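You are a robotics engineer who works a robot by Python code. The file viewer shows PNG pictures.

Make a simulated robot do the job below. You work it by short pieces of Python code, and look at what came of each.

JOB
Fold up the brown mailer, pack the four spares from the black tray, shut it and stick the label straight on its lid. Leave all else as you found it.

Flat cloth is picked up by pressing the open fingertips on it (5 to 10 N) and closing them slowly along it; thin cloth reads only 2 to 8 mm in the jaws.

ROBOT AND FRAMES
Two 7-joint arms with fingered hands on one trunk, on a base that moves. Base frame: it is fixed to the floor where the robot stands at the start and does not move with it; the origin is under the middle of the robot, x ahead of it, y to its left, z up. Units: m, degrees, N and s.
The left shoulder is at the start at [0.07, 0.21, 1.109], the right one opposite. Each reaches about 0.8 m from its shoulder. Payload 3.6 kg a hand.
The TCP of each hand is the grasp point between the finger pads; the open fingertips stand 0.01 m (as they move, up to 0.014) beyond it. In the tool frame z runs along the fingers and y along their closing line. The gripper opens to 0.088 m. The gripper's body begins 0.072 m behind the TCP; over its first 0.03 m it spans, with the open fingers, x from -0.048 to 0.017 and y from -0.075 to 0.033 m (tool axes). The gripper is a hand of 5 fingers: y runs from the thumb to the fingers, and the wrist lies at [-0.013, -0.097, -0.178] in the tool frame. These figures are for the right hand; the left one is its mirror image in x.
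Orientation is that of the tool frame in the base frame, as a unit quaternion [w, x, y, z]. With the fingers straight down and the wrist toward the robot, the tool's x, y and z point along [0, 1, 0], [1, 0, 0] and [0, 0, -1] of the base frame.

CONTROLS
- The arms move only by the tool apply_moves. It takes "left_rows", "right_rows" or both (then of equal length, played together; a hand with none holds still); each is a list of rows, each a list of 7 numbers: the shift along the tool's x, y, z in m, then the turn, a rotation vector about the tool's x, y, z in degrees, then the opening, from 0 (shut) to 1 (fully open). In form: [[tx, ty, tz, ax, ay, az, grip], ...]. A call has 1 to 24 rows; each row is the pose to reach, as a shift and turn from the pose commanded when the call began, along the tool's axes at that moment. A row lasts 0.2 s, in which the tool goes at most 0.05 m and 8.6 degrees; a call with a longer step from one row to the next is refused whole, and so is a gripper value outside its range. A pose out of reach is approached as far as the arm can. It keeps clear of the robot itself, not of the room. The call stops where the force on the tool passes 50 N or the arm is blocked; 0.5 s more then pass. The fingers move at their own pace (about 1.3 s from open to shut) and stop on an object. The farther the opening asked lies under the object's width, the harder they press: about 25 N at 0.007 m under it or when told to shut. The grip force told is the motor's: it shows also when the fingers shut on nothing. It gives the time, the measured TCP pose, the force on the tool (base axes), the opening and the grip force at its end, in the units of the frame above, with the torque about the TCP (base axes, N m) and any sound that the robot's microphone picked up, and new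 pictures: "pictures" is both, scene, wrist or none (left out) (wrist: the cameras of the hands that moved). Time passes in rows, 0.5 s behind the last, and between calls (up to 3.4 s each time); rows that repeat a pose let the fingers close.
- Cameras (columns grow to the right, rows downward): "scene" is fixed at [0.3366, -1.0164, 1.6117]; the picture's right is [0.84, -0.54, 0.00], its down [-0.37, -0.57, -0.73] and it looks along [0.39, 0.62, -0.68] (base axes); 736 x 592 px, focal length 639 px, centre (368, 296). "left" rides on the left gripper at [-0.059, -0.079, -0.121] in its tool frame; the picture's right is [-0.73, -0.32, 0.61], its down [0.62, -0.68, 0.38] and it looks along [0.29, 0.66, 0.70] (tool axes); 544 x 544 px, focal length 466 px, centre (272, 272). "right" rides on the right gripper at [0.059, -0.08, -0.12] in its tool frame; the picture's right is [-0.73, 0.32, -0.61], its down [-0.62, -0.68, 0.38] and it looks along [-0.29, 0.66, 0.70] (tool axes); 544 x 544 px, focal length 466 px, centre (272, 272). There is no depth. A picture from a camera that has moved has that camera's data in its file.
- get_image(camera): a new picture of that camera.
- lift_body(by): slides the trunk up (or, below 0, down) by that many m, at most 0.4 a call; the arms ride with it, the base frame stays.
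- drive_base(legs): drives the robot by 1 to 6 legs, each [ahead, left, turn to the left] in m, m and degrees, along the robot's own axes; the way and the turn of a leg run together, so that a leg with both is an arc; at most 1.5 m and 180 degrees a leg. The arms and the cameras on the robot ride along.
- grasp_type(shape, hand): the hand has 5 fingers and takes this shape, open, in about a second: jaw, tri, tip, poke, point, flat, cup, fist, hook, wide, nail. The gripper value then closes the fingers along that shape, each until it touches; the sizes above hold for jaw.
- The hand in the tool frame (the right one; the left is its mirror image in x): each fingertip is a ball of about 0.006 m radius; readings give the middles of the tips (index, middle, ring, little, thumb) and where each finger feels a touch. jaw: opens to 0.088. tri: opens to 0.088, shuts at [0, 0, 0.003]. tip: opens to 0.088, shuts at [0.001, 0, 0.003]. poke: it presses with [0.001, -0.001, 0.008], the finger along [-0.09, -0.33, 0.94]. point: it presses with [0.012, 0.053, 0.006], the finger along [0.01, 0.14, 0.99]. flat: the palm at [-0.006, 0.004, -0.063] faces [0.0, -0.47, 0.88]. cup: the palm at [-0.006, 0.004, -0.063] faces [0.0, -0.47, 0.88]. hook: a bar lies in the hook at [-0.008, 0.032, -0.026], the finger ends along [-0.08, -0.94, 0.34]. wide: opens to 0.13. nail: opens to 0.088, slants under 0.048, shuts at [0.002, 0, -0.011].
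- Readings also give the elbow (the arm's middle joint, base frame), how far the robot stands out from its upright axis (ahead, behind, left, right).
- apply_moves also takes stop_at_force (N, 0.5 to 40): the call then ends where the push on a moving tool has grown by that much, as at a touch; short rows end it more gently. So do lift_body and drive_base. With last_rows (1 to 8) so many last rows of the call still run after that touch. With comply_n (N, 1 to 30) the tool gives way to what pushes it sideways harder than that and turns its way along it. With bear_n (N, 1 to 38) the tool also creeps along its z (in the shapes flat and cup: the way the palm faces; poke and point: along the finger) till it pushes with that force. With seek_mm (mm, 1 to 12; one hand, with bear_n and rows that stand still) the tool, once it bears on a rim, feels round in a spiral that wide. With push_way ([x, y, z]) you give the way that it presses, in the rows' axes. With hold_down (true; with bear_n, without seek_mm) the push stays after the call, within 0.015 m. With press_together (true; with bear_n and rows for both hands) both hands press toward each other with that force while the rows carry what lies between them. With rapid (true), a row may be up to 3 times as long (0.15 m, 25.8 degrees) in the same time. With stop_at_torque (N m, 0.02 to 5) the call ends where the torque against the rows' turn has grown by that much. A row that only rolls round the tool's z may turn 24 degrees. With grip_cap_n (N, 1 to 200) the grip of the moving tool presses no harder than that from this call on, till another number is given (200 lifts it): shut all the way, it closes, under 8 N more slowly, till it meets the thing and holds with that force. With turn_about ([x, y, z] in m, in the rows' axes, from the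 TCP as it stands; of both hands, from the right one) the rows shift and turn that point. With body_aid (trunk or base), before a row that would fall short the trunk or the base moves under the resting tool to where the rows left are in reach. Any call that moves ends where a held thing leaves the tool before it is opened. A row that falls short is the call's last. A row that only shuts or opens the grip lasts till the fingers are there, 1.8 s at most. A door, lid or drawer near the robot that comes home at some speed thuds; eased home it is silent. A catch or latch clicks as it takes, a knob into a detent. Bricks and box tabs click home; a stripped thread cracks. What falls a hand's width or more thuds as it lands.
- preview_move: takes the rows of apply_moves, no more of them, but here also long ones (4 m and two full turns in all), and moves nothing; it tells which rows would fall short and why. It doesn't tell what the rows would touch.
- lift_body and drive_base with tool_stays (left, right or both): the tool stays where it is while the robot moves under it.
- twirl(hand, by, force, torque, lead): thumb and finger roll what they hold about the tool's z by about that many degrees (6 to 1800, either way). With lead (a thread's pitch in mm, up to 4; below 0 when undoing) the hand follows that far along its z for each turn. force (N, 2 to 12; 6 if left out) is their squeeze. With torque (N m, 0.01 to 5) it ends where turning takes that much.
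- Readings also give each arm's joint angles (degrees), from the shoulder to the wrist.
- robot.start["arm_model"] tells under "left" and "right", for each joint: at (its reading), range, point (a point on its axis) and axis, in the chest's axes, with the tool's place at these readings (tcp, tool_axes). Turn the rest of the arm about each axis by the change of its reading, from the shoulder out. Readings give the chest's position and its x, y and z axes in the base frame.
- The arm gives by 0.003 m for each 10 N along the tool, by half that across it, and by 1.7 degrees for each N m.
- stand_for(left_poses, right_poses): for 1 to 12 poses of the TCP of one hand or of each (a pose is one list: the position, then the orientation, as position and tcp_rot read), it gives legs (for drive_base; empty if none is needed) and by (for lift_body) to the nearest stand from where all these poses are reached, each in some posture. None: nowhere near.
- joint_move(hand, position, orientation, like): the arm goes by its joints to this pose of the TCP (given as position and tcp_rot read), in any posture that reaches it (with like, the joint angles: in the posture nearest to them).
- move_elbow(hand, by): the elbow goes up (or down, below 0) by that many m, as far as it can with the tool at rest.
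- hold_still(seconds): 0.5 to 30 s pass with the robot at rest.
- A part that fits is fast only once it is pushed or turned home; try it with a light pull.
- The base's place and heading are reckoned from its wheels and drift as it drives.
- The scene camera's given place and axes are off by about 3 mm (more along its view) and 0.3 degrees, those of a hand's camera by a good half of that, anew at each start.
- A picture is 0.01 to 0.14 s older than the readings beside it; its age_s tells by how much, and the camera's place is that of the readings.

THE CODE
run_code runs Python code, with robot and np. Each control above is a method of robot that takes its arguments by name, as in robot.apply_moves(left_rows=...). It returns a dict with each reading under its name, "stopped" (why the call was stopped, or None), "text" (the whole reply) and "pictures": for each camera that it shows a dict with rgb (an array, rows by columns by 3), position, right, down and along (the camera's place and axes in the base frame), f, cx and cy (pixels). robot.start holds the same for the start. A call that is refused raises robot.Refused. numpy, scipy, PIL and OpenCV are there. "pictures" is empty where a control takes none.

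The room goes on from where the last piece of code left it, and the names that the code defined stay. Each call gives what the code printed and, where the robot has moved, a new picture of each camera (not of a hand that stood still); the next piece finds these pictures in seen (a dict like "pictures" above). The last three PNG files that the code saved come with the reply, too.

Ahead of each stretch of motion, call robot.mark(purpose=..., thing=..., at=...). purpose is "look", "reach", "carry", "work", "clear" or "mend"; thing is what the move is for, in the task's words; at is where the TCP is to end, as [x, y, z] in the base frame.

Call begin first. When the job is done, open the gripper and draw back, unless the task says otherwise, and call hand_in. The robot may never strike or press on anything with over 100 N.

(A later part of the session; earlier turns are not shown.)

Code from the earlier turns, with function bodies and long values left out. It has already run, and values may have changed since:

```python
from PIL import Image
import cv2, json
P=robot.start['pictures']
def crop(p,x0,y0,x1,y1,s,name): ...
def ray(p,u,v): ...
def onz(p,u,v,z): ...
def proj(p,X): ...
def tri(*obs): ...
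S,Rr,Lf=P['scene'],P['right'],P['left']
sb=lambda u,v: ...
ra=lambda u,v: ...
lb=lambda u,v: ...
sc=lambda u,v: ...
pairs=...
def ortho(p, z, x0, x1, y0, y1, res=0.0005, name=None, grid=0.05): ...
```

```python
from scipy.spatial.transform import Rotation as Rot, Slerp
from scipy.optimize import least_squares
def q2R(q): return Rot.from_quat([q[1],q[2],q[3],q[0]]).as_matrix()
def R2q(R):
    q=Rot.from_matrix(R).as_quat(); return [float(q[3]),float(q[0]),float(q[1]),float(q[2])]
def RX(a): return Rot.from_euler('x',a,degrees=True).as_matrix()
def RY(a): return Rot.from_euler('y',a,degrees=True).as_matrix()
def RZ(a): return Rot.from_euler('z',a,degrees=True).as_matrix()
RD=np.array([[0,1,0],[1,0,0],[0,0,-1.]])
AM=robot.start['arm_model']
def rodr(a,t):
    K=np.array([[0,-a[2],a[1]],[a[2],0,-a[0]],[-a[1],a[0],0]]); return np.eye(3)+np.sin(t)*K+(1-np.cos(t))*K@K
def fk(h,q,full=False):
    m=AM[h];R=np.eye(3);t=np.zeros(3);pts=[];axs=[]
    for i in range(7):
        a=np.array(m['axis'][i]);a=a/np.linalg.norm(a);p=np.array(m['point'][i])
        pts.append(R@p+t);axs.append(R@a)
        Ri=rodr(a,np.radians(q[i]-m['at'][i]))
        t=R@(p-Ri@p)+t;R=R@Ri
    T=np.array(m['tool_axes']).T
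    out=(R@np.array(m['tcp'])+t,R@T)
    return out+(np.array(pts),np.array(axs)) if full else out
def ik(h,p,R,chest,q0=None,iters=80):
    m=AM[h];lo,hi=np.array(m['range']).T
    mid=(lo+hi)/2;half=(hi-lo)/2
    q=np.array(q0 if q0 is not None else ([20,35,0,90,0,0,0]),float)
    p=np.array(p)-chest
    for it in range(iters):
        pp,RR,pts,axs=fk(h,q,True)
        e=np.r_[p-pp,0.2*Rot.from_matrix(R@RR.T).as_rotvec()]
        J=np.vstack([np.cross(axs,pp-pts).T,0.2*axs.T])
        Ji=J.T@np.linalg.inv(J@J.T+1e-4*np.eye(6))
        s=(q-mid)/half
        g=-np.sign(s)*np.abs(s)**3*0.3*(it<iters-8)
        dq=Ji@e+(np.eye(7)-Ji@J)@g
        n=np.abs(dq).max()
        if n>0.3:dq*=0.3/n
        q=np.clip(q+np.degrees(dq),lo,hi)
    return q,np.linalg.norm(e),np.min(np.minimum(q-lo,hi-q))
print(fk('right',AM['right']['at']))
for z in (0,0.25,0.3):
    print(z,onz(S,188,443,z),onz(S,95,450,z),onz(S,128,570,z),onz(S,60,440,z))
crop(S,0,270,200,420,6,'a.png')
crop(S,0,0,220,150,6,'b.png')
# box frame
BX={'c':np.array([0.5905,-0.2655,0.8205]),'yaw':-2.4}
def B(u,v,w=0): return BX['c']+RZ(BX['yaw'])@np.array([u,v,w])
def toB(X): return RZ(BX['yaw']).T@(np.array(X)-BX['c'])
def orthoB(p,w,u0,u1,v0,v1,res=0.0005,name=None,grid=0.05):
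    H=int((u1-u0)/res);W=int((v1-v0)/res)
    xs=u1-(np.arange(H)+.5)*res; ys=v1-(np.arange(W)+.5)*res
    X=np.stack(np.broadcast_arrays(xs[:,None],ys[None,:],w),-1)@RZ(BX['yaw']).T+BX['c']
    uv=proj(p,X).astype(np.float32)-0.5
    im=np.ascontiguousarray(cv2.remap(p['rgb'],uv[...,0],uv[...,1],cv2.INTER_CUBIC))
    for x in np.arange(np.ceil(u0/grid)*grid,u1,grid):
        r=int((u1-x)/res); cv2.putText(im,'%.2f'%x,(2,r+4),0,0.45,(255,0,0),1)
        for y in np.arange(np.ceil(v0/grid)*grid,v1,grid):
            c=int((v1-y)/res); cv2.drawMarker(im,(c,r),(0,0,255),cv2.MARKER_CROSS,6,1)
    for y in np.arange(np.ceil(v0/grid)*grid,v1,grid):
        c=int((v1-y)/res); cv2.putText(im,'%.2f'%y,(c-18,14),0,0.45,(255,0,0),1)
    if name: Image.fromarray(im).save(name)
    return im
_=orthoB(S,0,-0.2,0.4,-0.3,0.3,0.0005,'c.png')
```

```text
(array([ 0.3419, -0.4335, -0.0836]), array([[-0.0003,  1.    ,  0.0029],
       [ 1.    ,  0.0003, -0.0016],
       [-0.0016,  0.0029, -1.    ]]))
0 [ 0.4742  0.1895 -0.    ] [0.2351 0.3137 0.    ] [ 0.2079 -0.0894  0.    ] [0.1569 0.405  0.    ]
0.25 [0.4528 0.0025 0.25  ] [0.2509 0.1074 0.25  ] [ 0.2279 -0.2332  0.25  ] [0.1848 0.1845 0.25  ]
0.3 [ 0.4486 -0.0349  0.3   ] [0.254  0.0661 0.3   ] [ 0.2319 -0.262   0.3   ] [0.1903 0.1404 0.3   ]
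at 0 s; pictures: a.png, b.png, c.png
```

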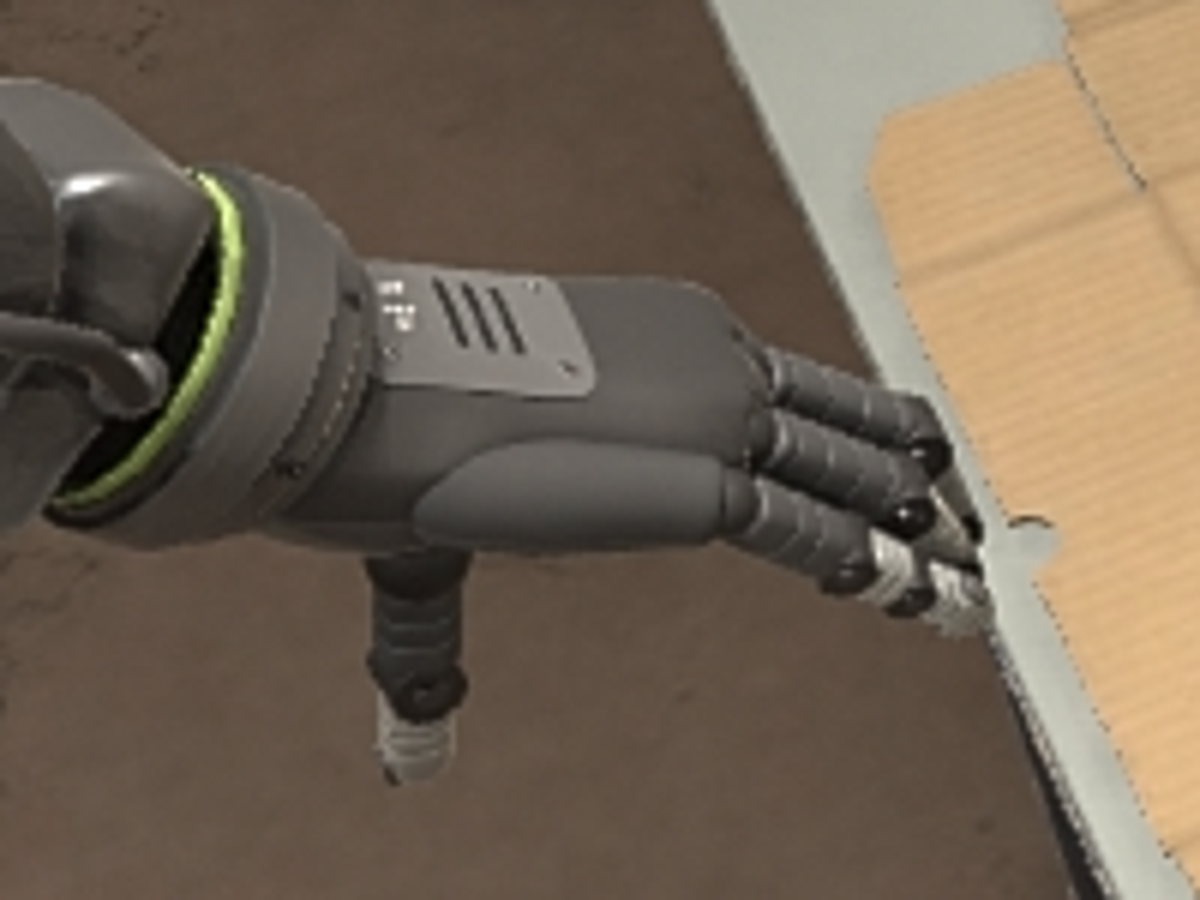

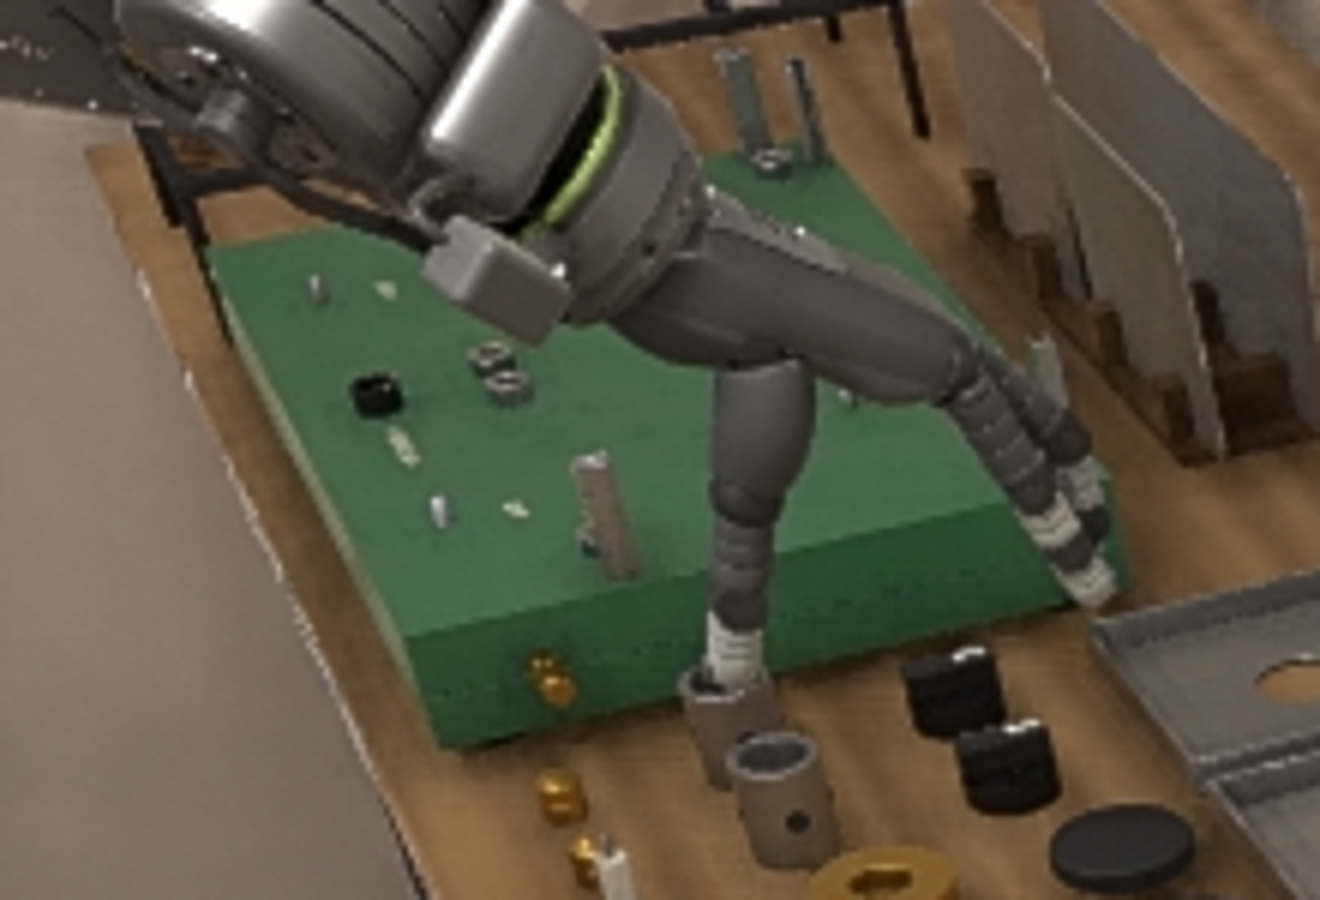

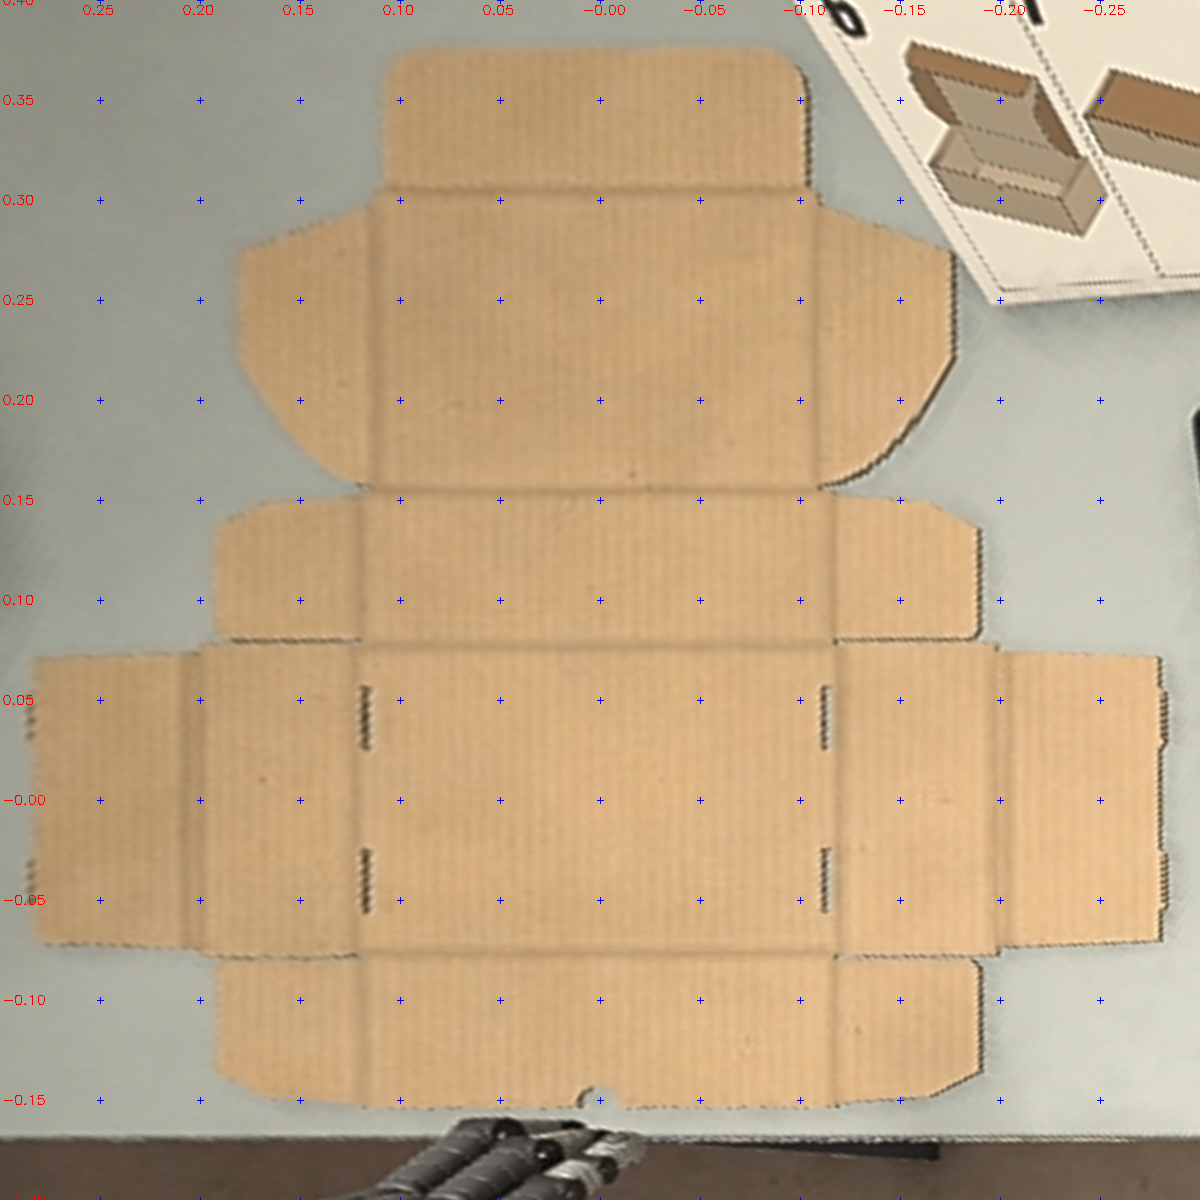

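```python
def plane_view(p,O,ex,ey,a0,a1,b0,b1,res=0.0003,name=None,grid=0.02):
    # picture right=ex (a), down=ey (b)
    W=int((a1-a0)/res);H=int((b1-b0)/res)
    aa=a0+(np.arange(W)+.5)*res; bb=b0+(np.arange(H)+.5)*res
    X=np.array(O)+aa[None,:,None]*np.array(ex)+bb[:,None,None]*np.array(ey)
    uv=proj(p,X).astype(np.float32)-0.5
    im=np.ascontiguousarray(cv2.remap(p['rgb'],uv[...,0],uv[...,1],cv2.INTER_CUBIC))
    for b in np.arange(np.ceil(b0/grid)*grid,b1,grid):
        r=int((b-b0)/res); cv2.putText(im,'%.2f'%b,(2,r+4),0,0.45,(255,255,0),1)
        for a in np.arange(np.ceil(a0/grid)*grid,a1,grid):
            c=int((a-a0)/res); cv2.drawMarker(im,(c,r),(0,255,255),cv2.MARKER_CROSS,6,1)
    for a in np.arange(np.ceil(a0/grid)*grid,a1,grid):
        c=int((a-a0)/res); cv2.putText(im,'%.2f'%a,(c-18,14),0,0.45,(255,255,0),1)
    if name: Image.fromarray(im).save(name)
    return im
st=robot.start
RL=q2R(st['left_tcp_rot']);pL=np.array(st['left_position'])
_=plane_view(S,pL+RL@np.array([-0.003,0,0]),RL[:,1],RL[:,2],-0.22,0.1,-0.26,0.04,0.0003,'a.png')
```

```text
at 0 s; pictures: a.png
```

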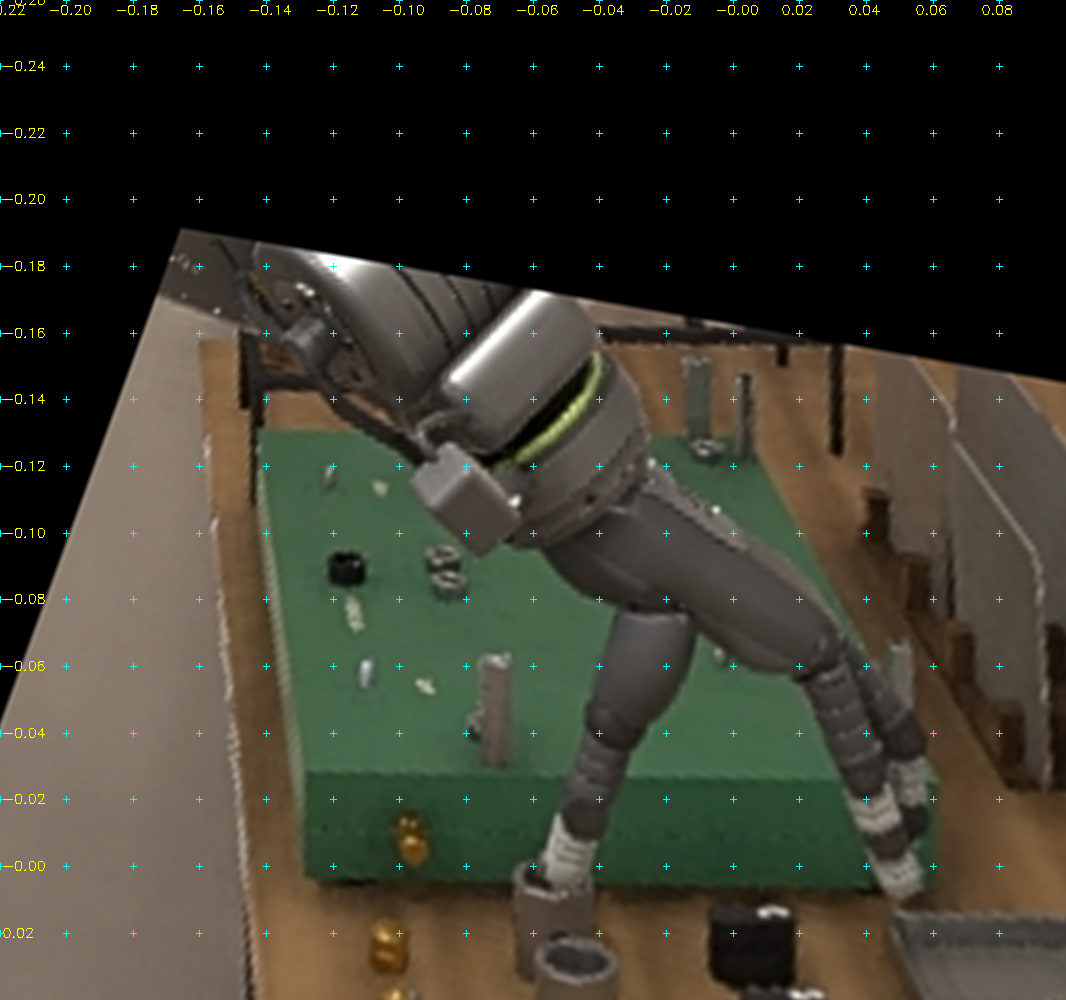

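```python
BX['c']=BX['c']+RZ(BX['yaw'])@np.array([0.0003,0.001,0])
def OR(yaw,pitch=0,roll=0):
    # yaw: heading of tool y (box frame), pitch: z tilts toward tool y, roll: z tilts toward tool x
    return RZ(BX['yaw']+yaw)@RD@RX(-pitch)@RY(roll)
def bestik(h,p,R,chest):
    best=None
    sg=1 if h=='right' else -1
    for q0 in ([20,35,0,90,0,0,0],[20,45,40*sg,90,60*sg,-40*sg,0],[20,45,40*sg,90,-60*sg,40*sg,0]):
        q,e,m=ik(h,p,R,chest,q0,60)
        sc_=(e<0.002)*(1+m)-e
        if best is None or sc_>best[0]:best=(sc_,q,e,m)
    return best[1:]
cands=[('front','right',B(-0.14,-0.05,0.01),OR(0,20)),('front2','right',B(-0.05,-0.05,0.06),OR(0,20)),
('holdL','left',B(0.0,0.05,0),OR(-60,0)),
('sideI','right',B(0,-0.26,0.01),OR(-90,-20)),('sideT','right',B(0,-0.26,0.01),OR(90,20)),('sideT2','right',B(0,-0.26,0.01),OR(60,20)),
('sq-90','right',B(0,-0.115,0.04),OR(-90,0)),('sq+90','right',B(0,-0.115,0.04),OR(90,0)),
('dustT','left',B(0.21,0.15,0.01),OR(-56,20)),('dustI','left',B(0.24,0.16,0.01),OR(90,-20)),('earI','left',B(0.12,0.17,0.01),OR(90,-20)),
('tray1','right',[0.72,-0.65,0.83],OR(0,0)),('tray2','right',[0.62,-0.82,0.83],OR(-30,0)),('label','left',[0.66,0.11,0.897],OR(0,80))]
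for xs,zs in ((0.1,1.2),(0.15,1.2),(0.15,1.28),(0.2,1.25),(0.2,1.33)):
    ch=np.array([xs,-0.25,zs]);print(xs,zs,end=': ')
    for n,h,p,R in cands:
        q,e,m=bestik(h,p,R,ch);print(n,('%d'%m if e<0.002 else 'X%.0f'%(e*1000)),end=' | ')
    print()
```

```text
0.1 1.2: front 13 | front2 10 | holdL 31 | sideI 5 | sideT 15 | sideT2 51 | sq-90 X208 | sq+90 21 | dustT X19 | dustI X66 | earI 5 | tray1 34 | tray2 34 | label 40 | 
0.15 1.2: front 9 | front2 9 | holdL 30 | sideI 3 | sideT 20 | sideT2 42 | sq-90 X200 | sq+90 24 | dustT 43 | dustI X29 | earI 7 | tray1 35 | tray2 38 | label 40 | 
0.15 1.28: front 25 | front2 21 | holdL 35 | sideI 9 | sideT 19 | sideT2 53 | sq-90 X140 | sq+90 34 | dustT X12 | dustI X54 | earI 11 | tray1 42 | tray2 41 | label 24 | 
0.2 1.25: front 17 | front2 12 | holdL 31 | sideI 3 | sideT 25 | sideT2 42 | sq-90 X150 | sq+90 31 | dustT 54 | dustI X5 | earI 10 | tray1 41 | tray2 39 | label 29 | 
0.2 1.33: front 26 | front2 27 | holdL 39 | sideI 10 | sideT 22 | sideT2 53 | sq-90 X94 | sq+90 36 | dustT 20 | dustI X35 | earI 14 | tray1 49 | tray2 46 | label 11 |
at 0 s; pictures: none, as the robot has not moved
```

```python
ST=dict(robot.start)
def show(r,keys=None):
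    global ST
    ST={**ST,**{k:v for k,v in r.items() if k!='pictures'}}
    print(r['text'])
robot.mark(purpose='reach',thing='brown mailer',at=[0.496,-0.687,1.163])
r=robot.lift_body(by=0.14); print(r['stopped'],r['chest position'])
r=robot.drive_base(legs=[[0.15,-0.252,0]]); print(r['stopped'])
r=robot.grasp_type(shape='nail',hand='right'); show(r)
```

```text
None [0.0022, -0.0014, 1.2494]
None
t: 5.6
left_position: [0.7186, -0.2404, 1.264]
left_tcp_rot: [-0.001, 0.707, 0.707, 0.0]
left_ft_force: [0.4, 0.9, 0.0]
left_torque: [0.0, -0.01, 0.02]
left_grip_width: 0.0877
left_finger_force: 0.0
left_shape: jaw
left_fingertips: [[-0.0053, 0.0492, 0.0013], [0.0084, 0.0493, 0.003], [0.023, 0.05, 0.0005], [0.0359, 0.0483, -0.0161], [0.0004, -0.0497, 0.0004]]
left_joint angles: [120.6, 18.5, -96.7, 84.6, -95.3, 80.8, -113.0]
left_elbow: [0.4791, 0.0277, 1.3978]
right_position: [0.4945, -0.688, 1.1621]
right_tcp_rot: [-0.001, 0.707, 0.707, 0.0]
right_ft_force: [0.8, 0.0, -0.2]
right_torque: [0.0, 0.03, -0.02]
right_grip_width: 0.0882
right_finger_force: 0.0
right_shape: nail
right_fingertips: [[0.0007, 0.0493, 0.0022], [-0.0082, -0.0026, -0.0387], [-0.0212, -0.0062, -0.0439], [-0.0316, -0.0081, -0.047], [0.0003, -0.0506, 0.0006]]
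right_joint angles: [-62.3, 68.1, 89.8, 129.1, 87.1, -80.9, 17.4]
right_elbow: [0.1404, -0.7559, 1.2071]
trunk travel left (down, up): [-0.785, 0.155]
robot x, y, heading: [0.1496, -0.2546, 0.3]
stands out: [0.634, 0.267, 0.344, 0.566]
chest position: [0.1513, -0.2547, 1.2488]
chest axes: [[1.0, -0.0007, -0.0019], [0.0007, 1.0, 0.0013], [0.0019, -0.0013, 1.0]]
at 6 s; pictures: scene, right, left
```

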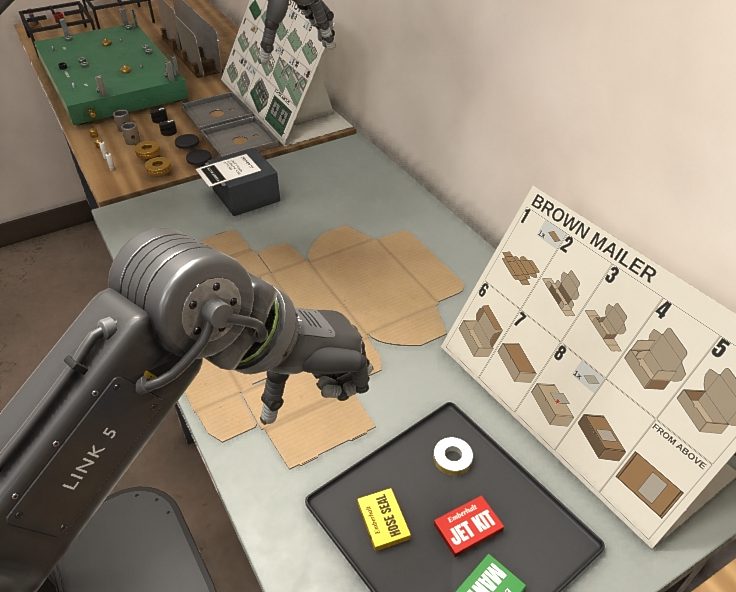

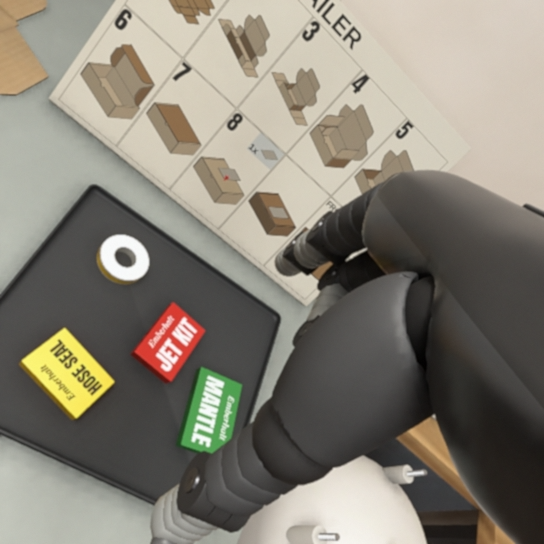

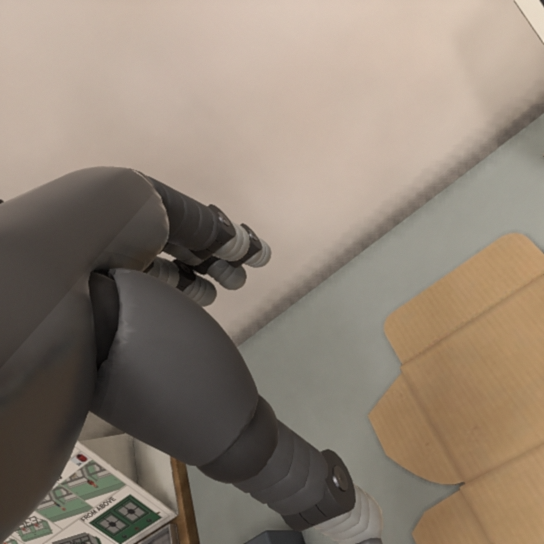

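```python
P1=dict(seen)
crop(P1['right'],0,170,300,480,4,'a.png')
crop(S,330,410,560,592,5,'b.png')
from scipy.interpolate import PchipInterpolator
def pose(h): return np.array(ST[h+'_position'],float),q2R(ST[h+'_tcp_rot'])
CMD={h:pose(h) for h in ('left','right')}
GR={'left':1.0,'right':1.0}
def dense(h,wps,start=None,g0=None,smooth=True,n=400):
    p0,R0=start or CMD[h]
    g=GR[h] if g0 is None else g0
    ps=[p0];Rs=[R0];gs=[g]
    for w in wps:
        ps.append(np.array(w[0],float));Rs.append(w[1] if len(w)>1 and w[1] is not None else Rs[-1]);gs.append(w[2] if len(w)>2 and w[2] is not None else gs[-1])
    ps=np.array(ps);rot=Rot.from_matrix(np.array(Rs))
    d=np.maximum(np.linalg.norm(np.diff(ps,axis=0),axis=1)/0.05,np.degrees((rot[:-1].inv()*rot[1:]).magnitude())/8.6)
    d=np.maximum(d,np.maximum(np.abs(np.diff(gs))*2,1e-3))
    s=np.r_[0,np.cumsum(d)]
    fp=PchipInterpolator(s,ps) if smooth and len(s)>2 else (lambda t:np.stack([np.interp(t,s,ps[:,i]) for i in range(3)],-1))
    return s[-1],fp,Slerp(s,rot),(lambda t:np.interp(t,s,gs))
def sample(h,wps,n=None,speed=0.75,ease=0.5,**k):
    L,fp,fr,fg=dense(h,wps,**k)
    if n is None: n=max(2,int(np.ceil(L/speed*(1+0.3*ease))))
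    t=np.arange(1,n+1)/n
    t=(1-ease)*t+ease*(3*t*t-2*t**3)
    t=np.clip(t*L,0,L)
    return [(fp(x),fr(x).as_matrix(),float(fg(x))) for x in t]
def torows(h,seq,start=None):
    p0,R0=start or CMD[h]
    return [[*map(float,R0.T@(p-p0)),*map(float,np.degrees(Rot.from_matrix(R0.T@R).as_rotvec())),float(np.clip(g,0,1))] for p,R,g in seq]
def brief(r,hands=('left','right')):
    print('t',r['t'],'stopped:',r['stopped'])
    for h in hands:
        p,R=pose(h)
        print(' ',h,'B',toB(p),'cmd-meas',(CMD[h][0]-p),'ang %.1f'%np.degrees(Rot.from_matrix(CMD[h][1].T@R).magnitude()),'F',ST[h+'_ft_force'],'T',ST[h+'_torque'],'w',ST[h+'_grip_width'],'gf',ST[h+'_finger_force'],'\n    q',ST[h+'_joint angles'],'elbow',ST[h+'_elbow'])
    known=('t:','left_position','left_tcp_rot','left_ft_force','left_torque','left_grip_width','left_finger_force','left_shape','left_fingertips','left_joint','left_elbow','right_position','right_tcp_rot','right_ft_force','right_torque','right_grip_width','right_finger_force','right_shape','right_fingertips','right_joint','right_elbow','trunk travel','robot x','stands out','chest')
    for l in r['text'].split('\n'):
        if not l.startswith(known): print('  |',l)
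def upd(r):
    global ST
    ST={**ST,**{k:v for k,v in r.items() if k!='pictures'}}
LOG=[]
def run(seqs,quiet=False,**kw):
    n=max(len(s) for s in seqs.values())
    seqs={h:list(s)+[s[-1]]*(n-len(s)) for h,s in seqs.items()}
    nch=int(np.ceil(n/24));sz=int(np.ceil(n/nch))
    for i in range(0,n,sz):
        part={h:s[i:i+sz] for h,s in seqs.items()}
        r=robot.apply_moves(**{h+'_rows':torows(h,s) for h,s in part.items()},**kw)
        upd(r);LOG.append(r)
        special=r['stopped'] or any(k in kw for k in ('bear_n','comply_n'))
        for h,s in part.items():
            GR[h]=s[-1][2]
            p,R=pose(h)
            if special or np.linalg.norm(p-s[-1][0])>0.012:
                F=np.array(ST[h+'_ft_force']);Ft=R.T@F
                CMD[h]=(p-R@(Ft*np.array([0.00015,0.00015,0.0003])),R if r['stopped'] or 'comply_n' in kw else s[-1][1])
            else: CMD[h]=(s[-1][0],s[-1][1])
        if r['stopped']: break
    if not quiet: brief(r,tuple(seqs))
    return r
def prev(seqs):
    n=max(len(s) for s in seqs.values())
    seqs={h:list(s)+[s[-1]]*(n-len(s)) for h,s in seqs.items()}
    idx=np.unique(np.round(np.linspace(0,n-1,min(n,24))).astype(int))
    r=robot.preview_move(**{h+'_rows':torows(h,[s[i] for i in idx]) for h,s in seqs.items()})
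    print(r['text'] if isinstance(r,dict) and 'text' in r else r)
def tips(h):
    p,R=pose(h); return np.array([p+R@np.array(t) for t in ST[h+'_fingertips']])
_=orthoB(P1['left'],0,-0.2,0.4,-0.3,0.3,0.0005,'c.png')
```

```text
at 6 s; pictures: a.png, b.png, c.png
```

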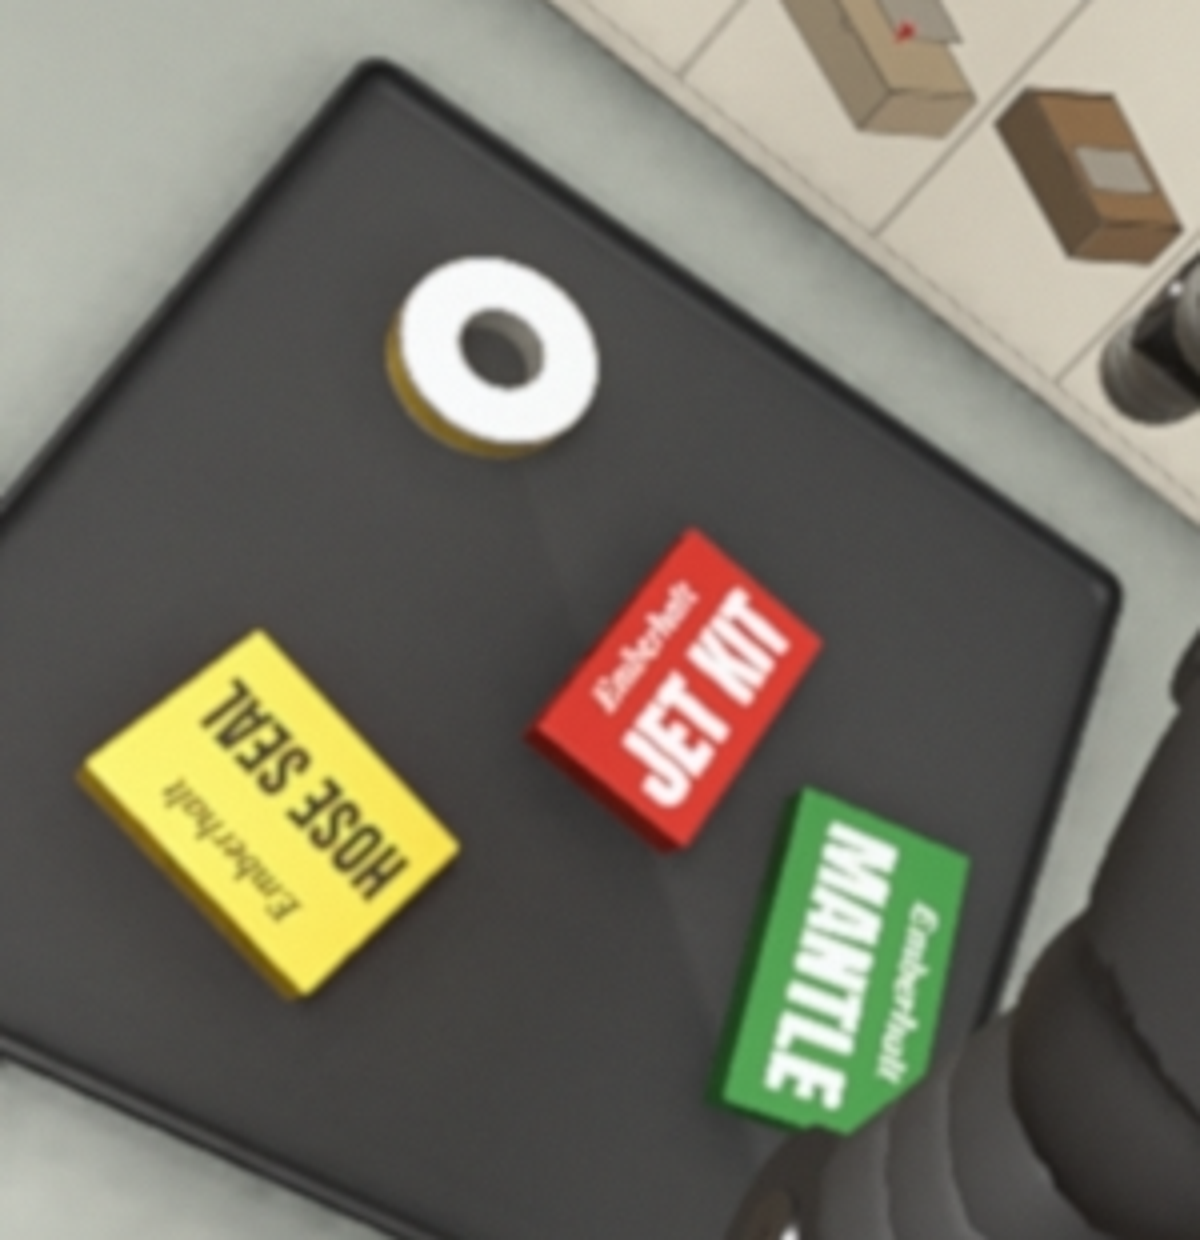

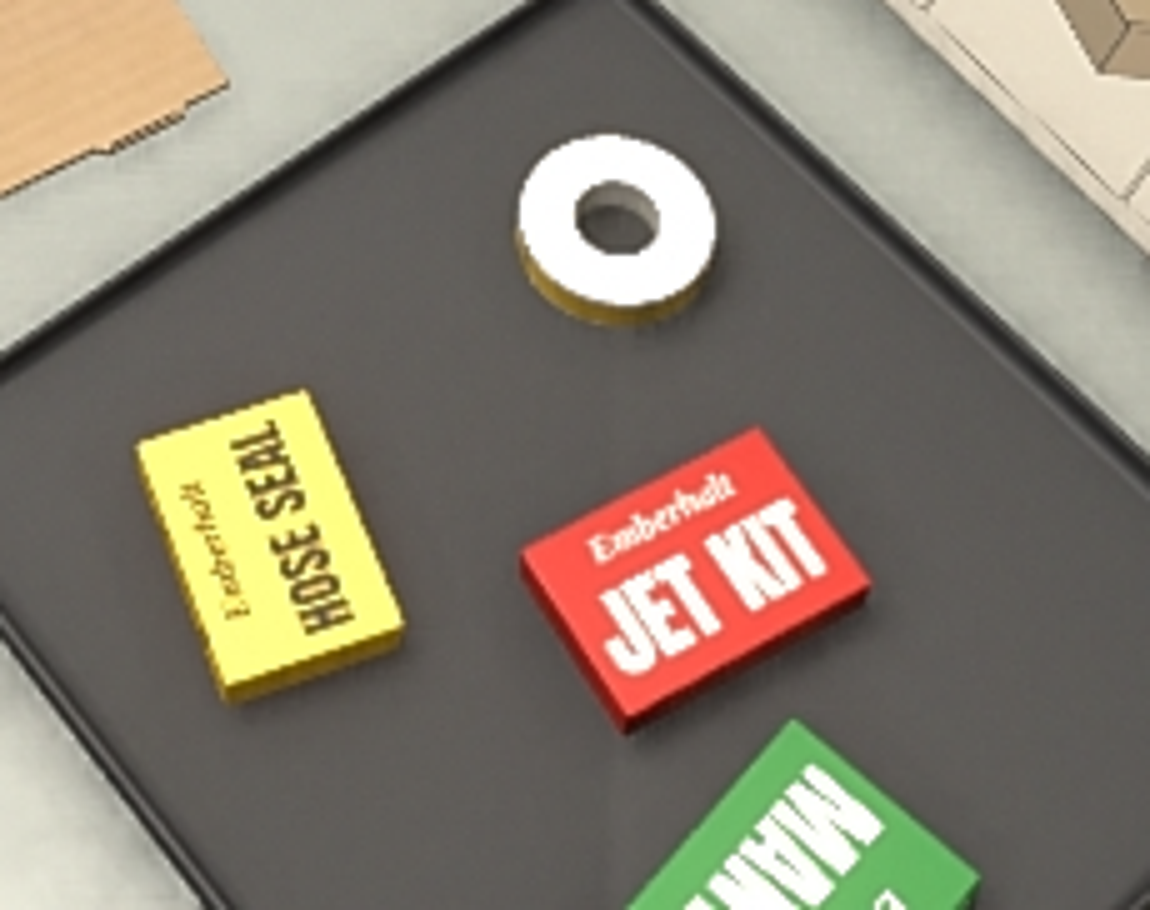

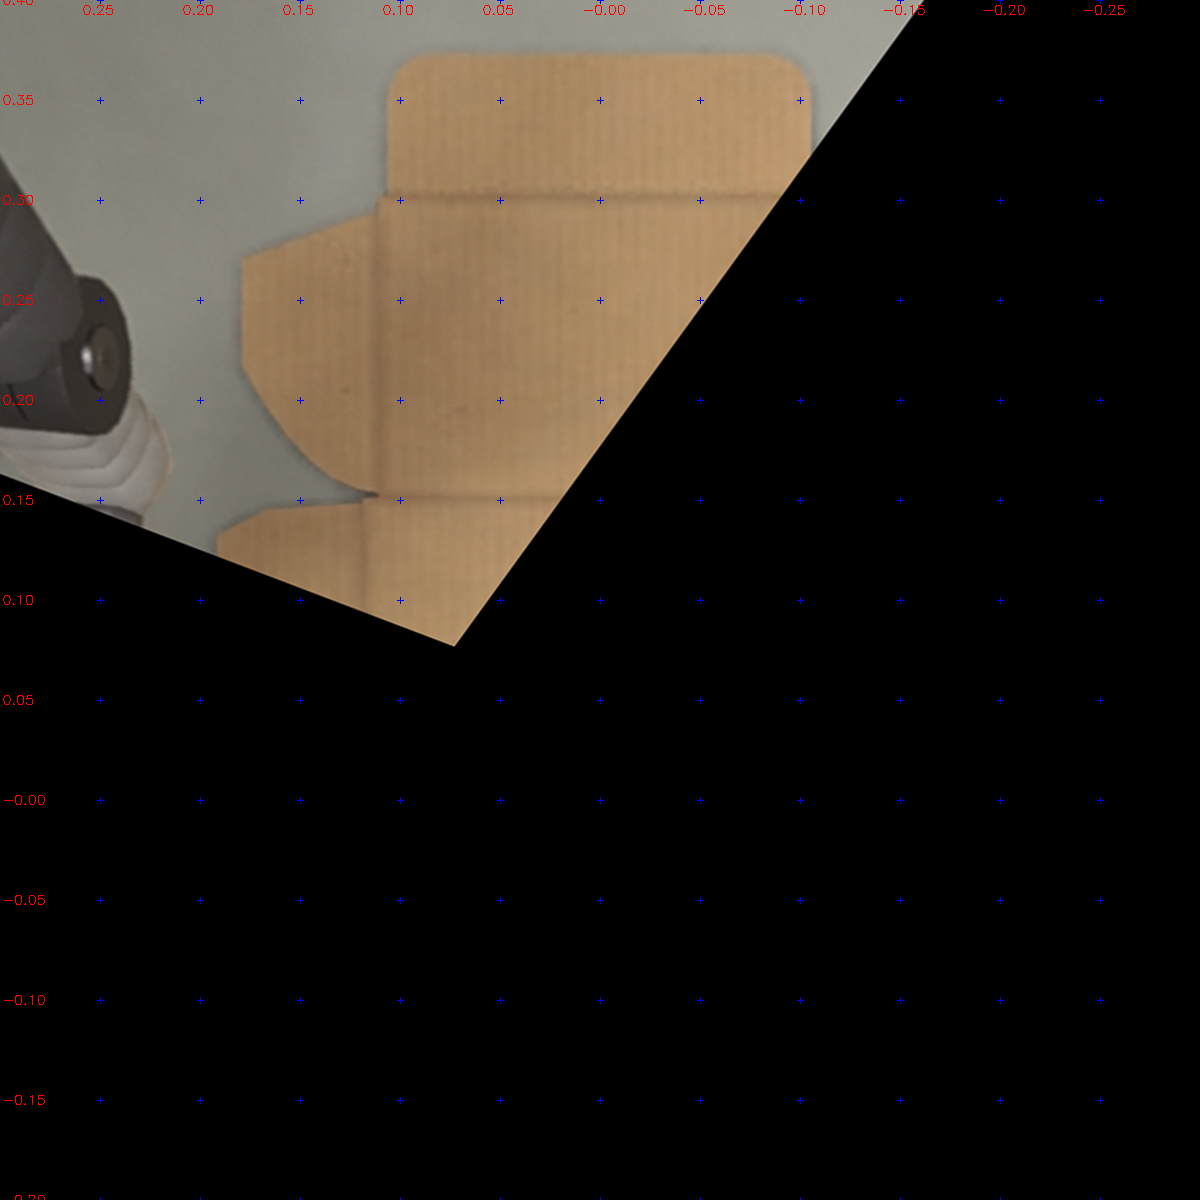

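```python
BX['c']=BX['c']+RZ(BX['yaw'])@np.array([-0.001,0,0])
sL=sample('left',[(B(0.02,0.08,0.16),OR(-60),0.7),(B(-0.005,0.06,0.025),OR(-80),0.6)],n=20)
sR=sample('right',[(B(-0.15,-0.13,0.12),OR(0,15),0.5),(B(-0.143,-0.05,0.035),OR(0,20),0.45)],n=20)
prev({'left':sL,'right':sR})
```

```text
left hand would fall short: row 18, 19, 20 (row 18: joint 3, 7 at its end (1 is at the shoulder); short by 0.021 m and 3.0 degrees; another posture of the arm reaches the last pose; with body_aid the robot looks for a place from which the rows are in reach)
right hand would fall short: row 4, 5, 6, 7, 8, 9, 10, 11, 12, 13, 14, 15, 16, 17, 18, 19, 20 (row 4: joint 4 at its end (1 is at the shoulder); short by 0.01 m and 0.0 degrees; another posture of the arm reaches the last pose; with body_aid the robot looks for a place from which the rows are in reach)
left fingertips at the last pose, as now bent (base frame): [[0.588, -0.252, 0.845], [0.602, -0.251, 0.844], [0.616, -0.249, 0.847], [0.628, -0.246, 0.863], [0.58, -0.153, 0.846]]
right fingertips at the last pose, as now bent (base frame): [[0.491, -0.311, 0.871], [0.428, -0.316, 0.891], [0.422, -0.329, 0.895], [0.419, -0.339, 0.898], [0.397, -0.307, 0.838]]
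at 6 s; pictures: scene
```

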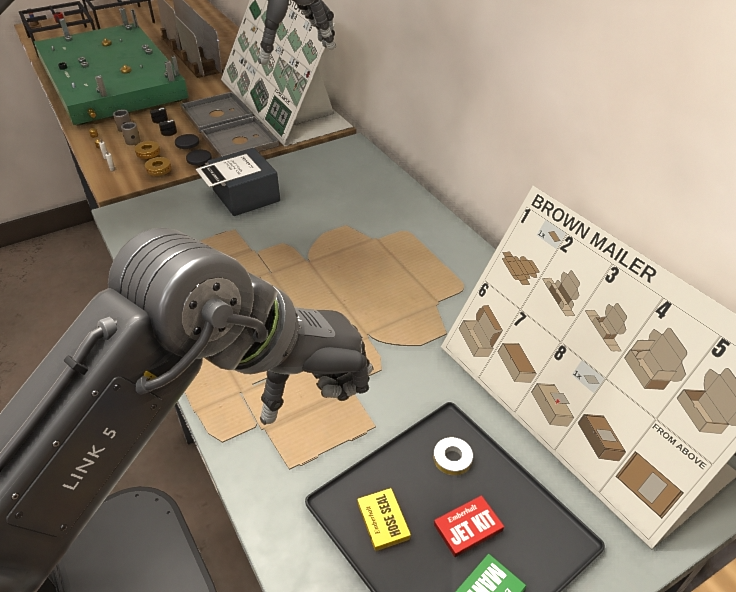

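```python
def chest(): return np.array(ST['chest position'])
rng=np.random.default_rng(0)
def family(h,p,R,n=14,ch=None):
    ch=chest() if ch is None else ch
    lo,hi=np.array(AM[h]['range']).T;out=[]
    for i in range(n):
        q,e,m=ik(h,p,R,ch,lo+(hi-lo)*(0.15+0.7*rng.random(7)),90)
        if e<0.002 and not any(np.abs(q-o[0]).max()<25 for o in out): out.append((q,m))
    for q,m in sorted(out,key=lambda o:-o[1]): print('   ',np.round(q),'m%.0f'%m,'elbow',fk(h,q,True)[2][3]+ch)
    return out
for n,h,p,R in [('hold','left',B(-0.005,0.06,0.025),OR(-80)),('sideL','left',B(0,0.26,0.01),OR(-90,20)),('front','right',B(-0.143,-0.05,0.035),OR(0,20)),('front20','right',B(-0.143,-0.07,0.035),OR(25,20)),('sideR','right',B(0,-0.26,0.01),OR(90,20)),('dust','right',B(0.21,-0.15,0.01),OR(56,20))]:
    print(n);family(h,p,R)
```

```text
hold
    [ 45.  38. -72.  98.  74. -51. -33.] m30 elbow [0.4106 0.1219 1.0723]
    [  45.   38.  -72.   98. -106.   51.  147.] m25 elbow [0.4108 0.1218 1.0725]
    [  97.   21. -146.   98.    7.    5.   76.] m1 elbow [0.5125 0.0506 1.2588]
sideL
    [ 47.  54. -78.  69. -40.  64.  70.] m17 elbow [0.3726 0.1887 1.1156]
    [  29.   48.  -44.   69.  117.  -75. -101.] m6 elbow [0.3459 0.17   1.0657]
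front
    [-31.  14. -44. 129. -56. -59.  55.] m15 elbow [ 0.0828 -0.5184  0.9786]
    [ -26.   19.  -49.  129.  125.   65. -120.] m15 elbow [ 0.1074 -0.5407  0.9728]
front20
    [-18.  42. -50. 135. -33. -50.  54.] m9 elbow [ 0.1622 -0.6508  1.0115]
    [   2.   50.  -72.  135.  143.   60. -109.] m9 elbow [ 0.2376 -0.6794  1.0304]
    [166. 136. 126. 135. -34. -52.  58.] m4 elbow [ 0.1766 -0.6584  1.0146]
    [ -49.  -21.   -5.  135. -154.   43.  125.] m2 elbow [ 0.0244 -0.3498  1.0393]
sideR
    [ 41.  60. -73.  75. -40.  60.  71.] m21 elbow [ 0.3413 -0.7157  1.1214]
    [ 20.  52. -36.  75. 117. -72. -99.] m9 elbow [ 0.3114 -0.6935  1.0665]
dust
    [ 54.  29. -74.  43. -44.  36.  94.] m41 elbow [ 0.4522 -0.5887  1.0915]
    [ 41.  19. -26.  43.  87. -52. -77.] m29 elbow [ 0.4318 -0.5506  1.0443]
    [ 74.  -7. 133.  43. 131.  67.  55.] m14 elbow [ 0.5095 -0.4498  1.1475]
at 6 s; pictures: none, as the robot has not moved
```

```python
def jmove(h,p,R,like=None):
    if like is not None:
        q,e,m=ik(h,p,R,chest(),like); like=[float(x) for x in q]; print('like',np.round(q),e,m)
    r=robot.joint_move(hand=h,position=[float(x) for x in p],orientation=R2q(R),**({'like':like} if like is not None else {}))
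    upd(r);CMD[h]=pose(h);brief(r,(h,));return r
def mark(purpose,thing,at): robot.mark(purpose=purpose,thing=thing,at=[round(float(x),4) for x in at])
mark('reach','brown mailer',B(-0.005,0.06,0.025))
r=jmove('left',B(0,0.07,0.11),OR(-80),[45,38,-72,98,74,-51,-33])
mark('reach','brown mailer',B(-0.143,-0.05,0.035))
r=jmove('right',B(-0.143,-0.08,0.10),OR(0,20),[-31,14,-44,129,-56,-59,55])
sL=sample('left',[(B(-0.005,0.06,0.022),OR(-80),0.6)],n=6)
sR=sample('right',[(B(-0.143,-0.05,0.035),OR(0,20),0.45)],n=6)
prev({'left':sL,'right':sR})
```

```text
like [ 59.  43. -76. 107.  81. -54. -26.] 2.617065673176445e-16 26.711064243401978
t 9.1 stopped: None
  left B [0.0005 0.0701 0.1092] cmd-meas [0. 0. 0.] ang 0.0 F [-0.6, 0.9, 0.2] T [-0.01, 0.01, -0.02] w 0.0878 gf 0.0 
    q [57.3, 43.0, -74.9, 107.4, 80.5, -54.9, -26.0] elbow [0.4267, 0.1471, 1.1249]
like [-35.  14. -40. 144. -49. -64.  41.] 0.0034622493368730717 0.0
t 13.0 stopped: None
  right B [-0.1426 -0.0776  0.0983] cmd-meas [0. 0. 0.] ang 0.0 F [-0.5, -0.6, -0.5] T [-0.01, 0.0, 0.01] w 0.0882 gf 0.1 
    q [-37.0, 11.0, -38.4, 143.8, -49.4, -60.4, 39.4] elbow [0.0532, -0.5041, 0.9909]
every row is in reach
left fingertips at the last pose, as now bent (base frame): [[0.588, -0.253, 0.841], [0.602, -0.253, 0.84], [0.616, -0.251, 0.843], [0.629, -0.247, 0.859], [0.58, -0.155, 0.842]]
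right fingertips at the last pose, as now bent (base frame): [[0.492, -0.312, 0.87], [0.429, -0.316, 0.891], [0.423, -0.33, 0.896], [0.419, -0.339, 0.9], [0.399, -0.308, 0.837]]
at 13 s; pictures: scene, right, left
```

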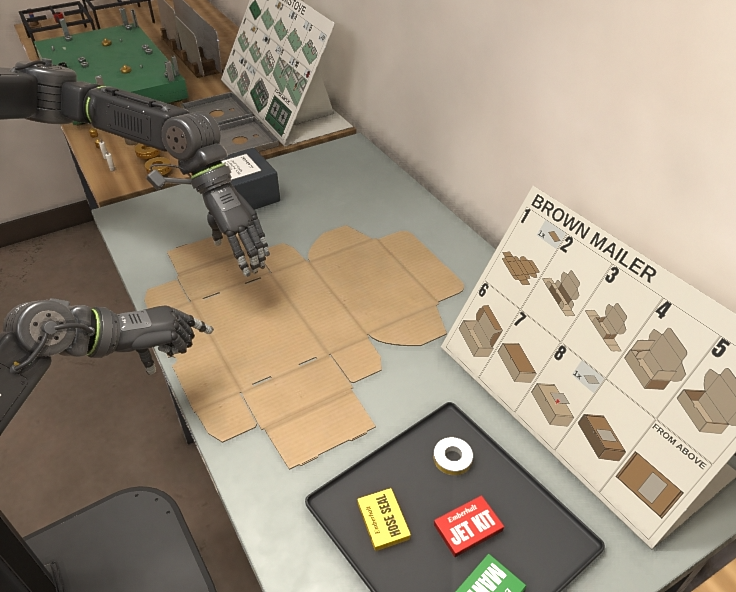

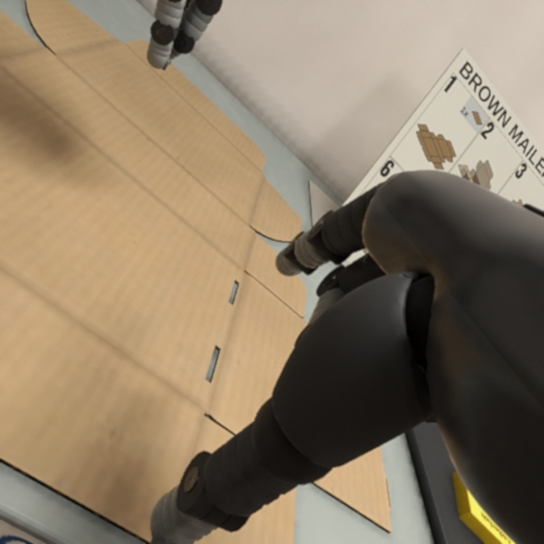

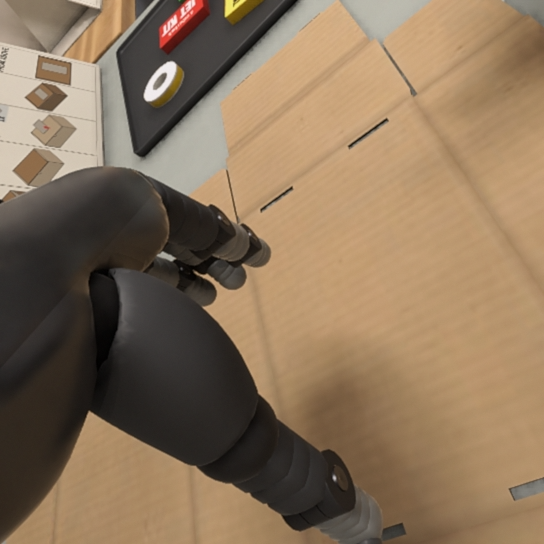

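```python
P2=dict(seen)
r=run({'left':sL,'right':sR})
mark('work','brown mailer',B(-0.005,0.06,0.008))
p,R=CMD['left']
r=run({'left':[(B(-0.005,0.06,0.013),R,0.6)]*5},bear_n=8,hold_down=True)
print(ST['left_fingertips'],ST['right_fingertips']);print([toB(t) for t in tips('left')]);print([toB(t) for t in tips('right')])
```

```text
t 15.4 stopped: None
  left B [-0.0047  0.0589  0.0241] cmd-meas [-0.0002  0.0011 -0.0021] ang 0.1 F [-0.5, 0.3, -0.1] T [0.01, 0.03, -0.02] w 0.0531 gf 0.0 
    q [49.7, 38.3, -78.6, 98.0, 75.7, -47.1, -31.7] elbow [0.4178, 0.1231, 1.0872]
  right B [-0.143  -0.0523  0.0343] cmd-meas [0.0001 0.0023 0.0007] ang 0.2 F [-0.6, -0.4, 0.2] T [0.03, 0.0, -0.02] w 0.0404 gf 0.0 
    q [-32.9, 12.9, -41.9, 129.8, -56.0, -56.6, 53.6] elbow [0.0745, -0.511, 0.9826]
  | left joints allow a turn about the tool's z of: [150.0, -80.0]
  | right joints allow a turn about the tool's z of: [20.0, -280.0]
t 17.1 stopped: None
  left B [-0.0046  0.0599  0.0114] cmd-meas [ 0.0001 -0.0002 -0.0027] ang 0.1 F [-0.9, 1.2, 9.1] T [-0.01, -0.02, 0.04] w 0.0533 gf 0.1 
    q [48.7, 37.5, -78.7, 96.1, 75.8, -46.0, -33.2] elbow [0.4197, 0.1222, 1.0807]
  | left_mean force: [0.13, 0.34, 8.46]
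  | left_still pressing with: 8
  | left_touch: [-, [0.0078, 0.0307, 0.0097], -, -, [-0.0033, -0.0374, 0.0101]]
  | right_mean force: [0.06, -0.08, -0.05]
  | left joints allow a turn about the tool's z of: [150.0, -80.0]
[[-0.0058, 0.0331, 0.0034], [0.0084, 0.0326, 0.0034], [0.0227, 0.0329, -0.0001], [0.0356, 0.0347, -0.0104], [-0.0003, -0.0332, 0.0029]] [[0.001, 0.026, -0.0105], [-0.0074, -0.0032, -0.039], [-0.0209, -0.0062, -0.047], [-0.0298, -0.0073, -0.0521], [0.0005, -0.0284, -0.0109]]
[array([-0.0045,  0.0263,  0.0081]), array([0.0094, 0.0293, 0.0081]), array([0.0235, 0.0315, 0.0116]), array([0.0365, 0.0319, 0.0219]), array([-0.0106,  0.0926,  0.0084])]
[array([-0.1226, -0.0518,  0.0539]), array([-0.1598, -0.0603,  0.0707]), array([-0.1653, -0.0738,  0.0772]), array([-0.1681, -0.0827,  0.0816]), array([-0.1739, -0.0525,  0.0356])]
at 17 s; pictures: scene, right, left
```

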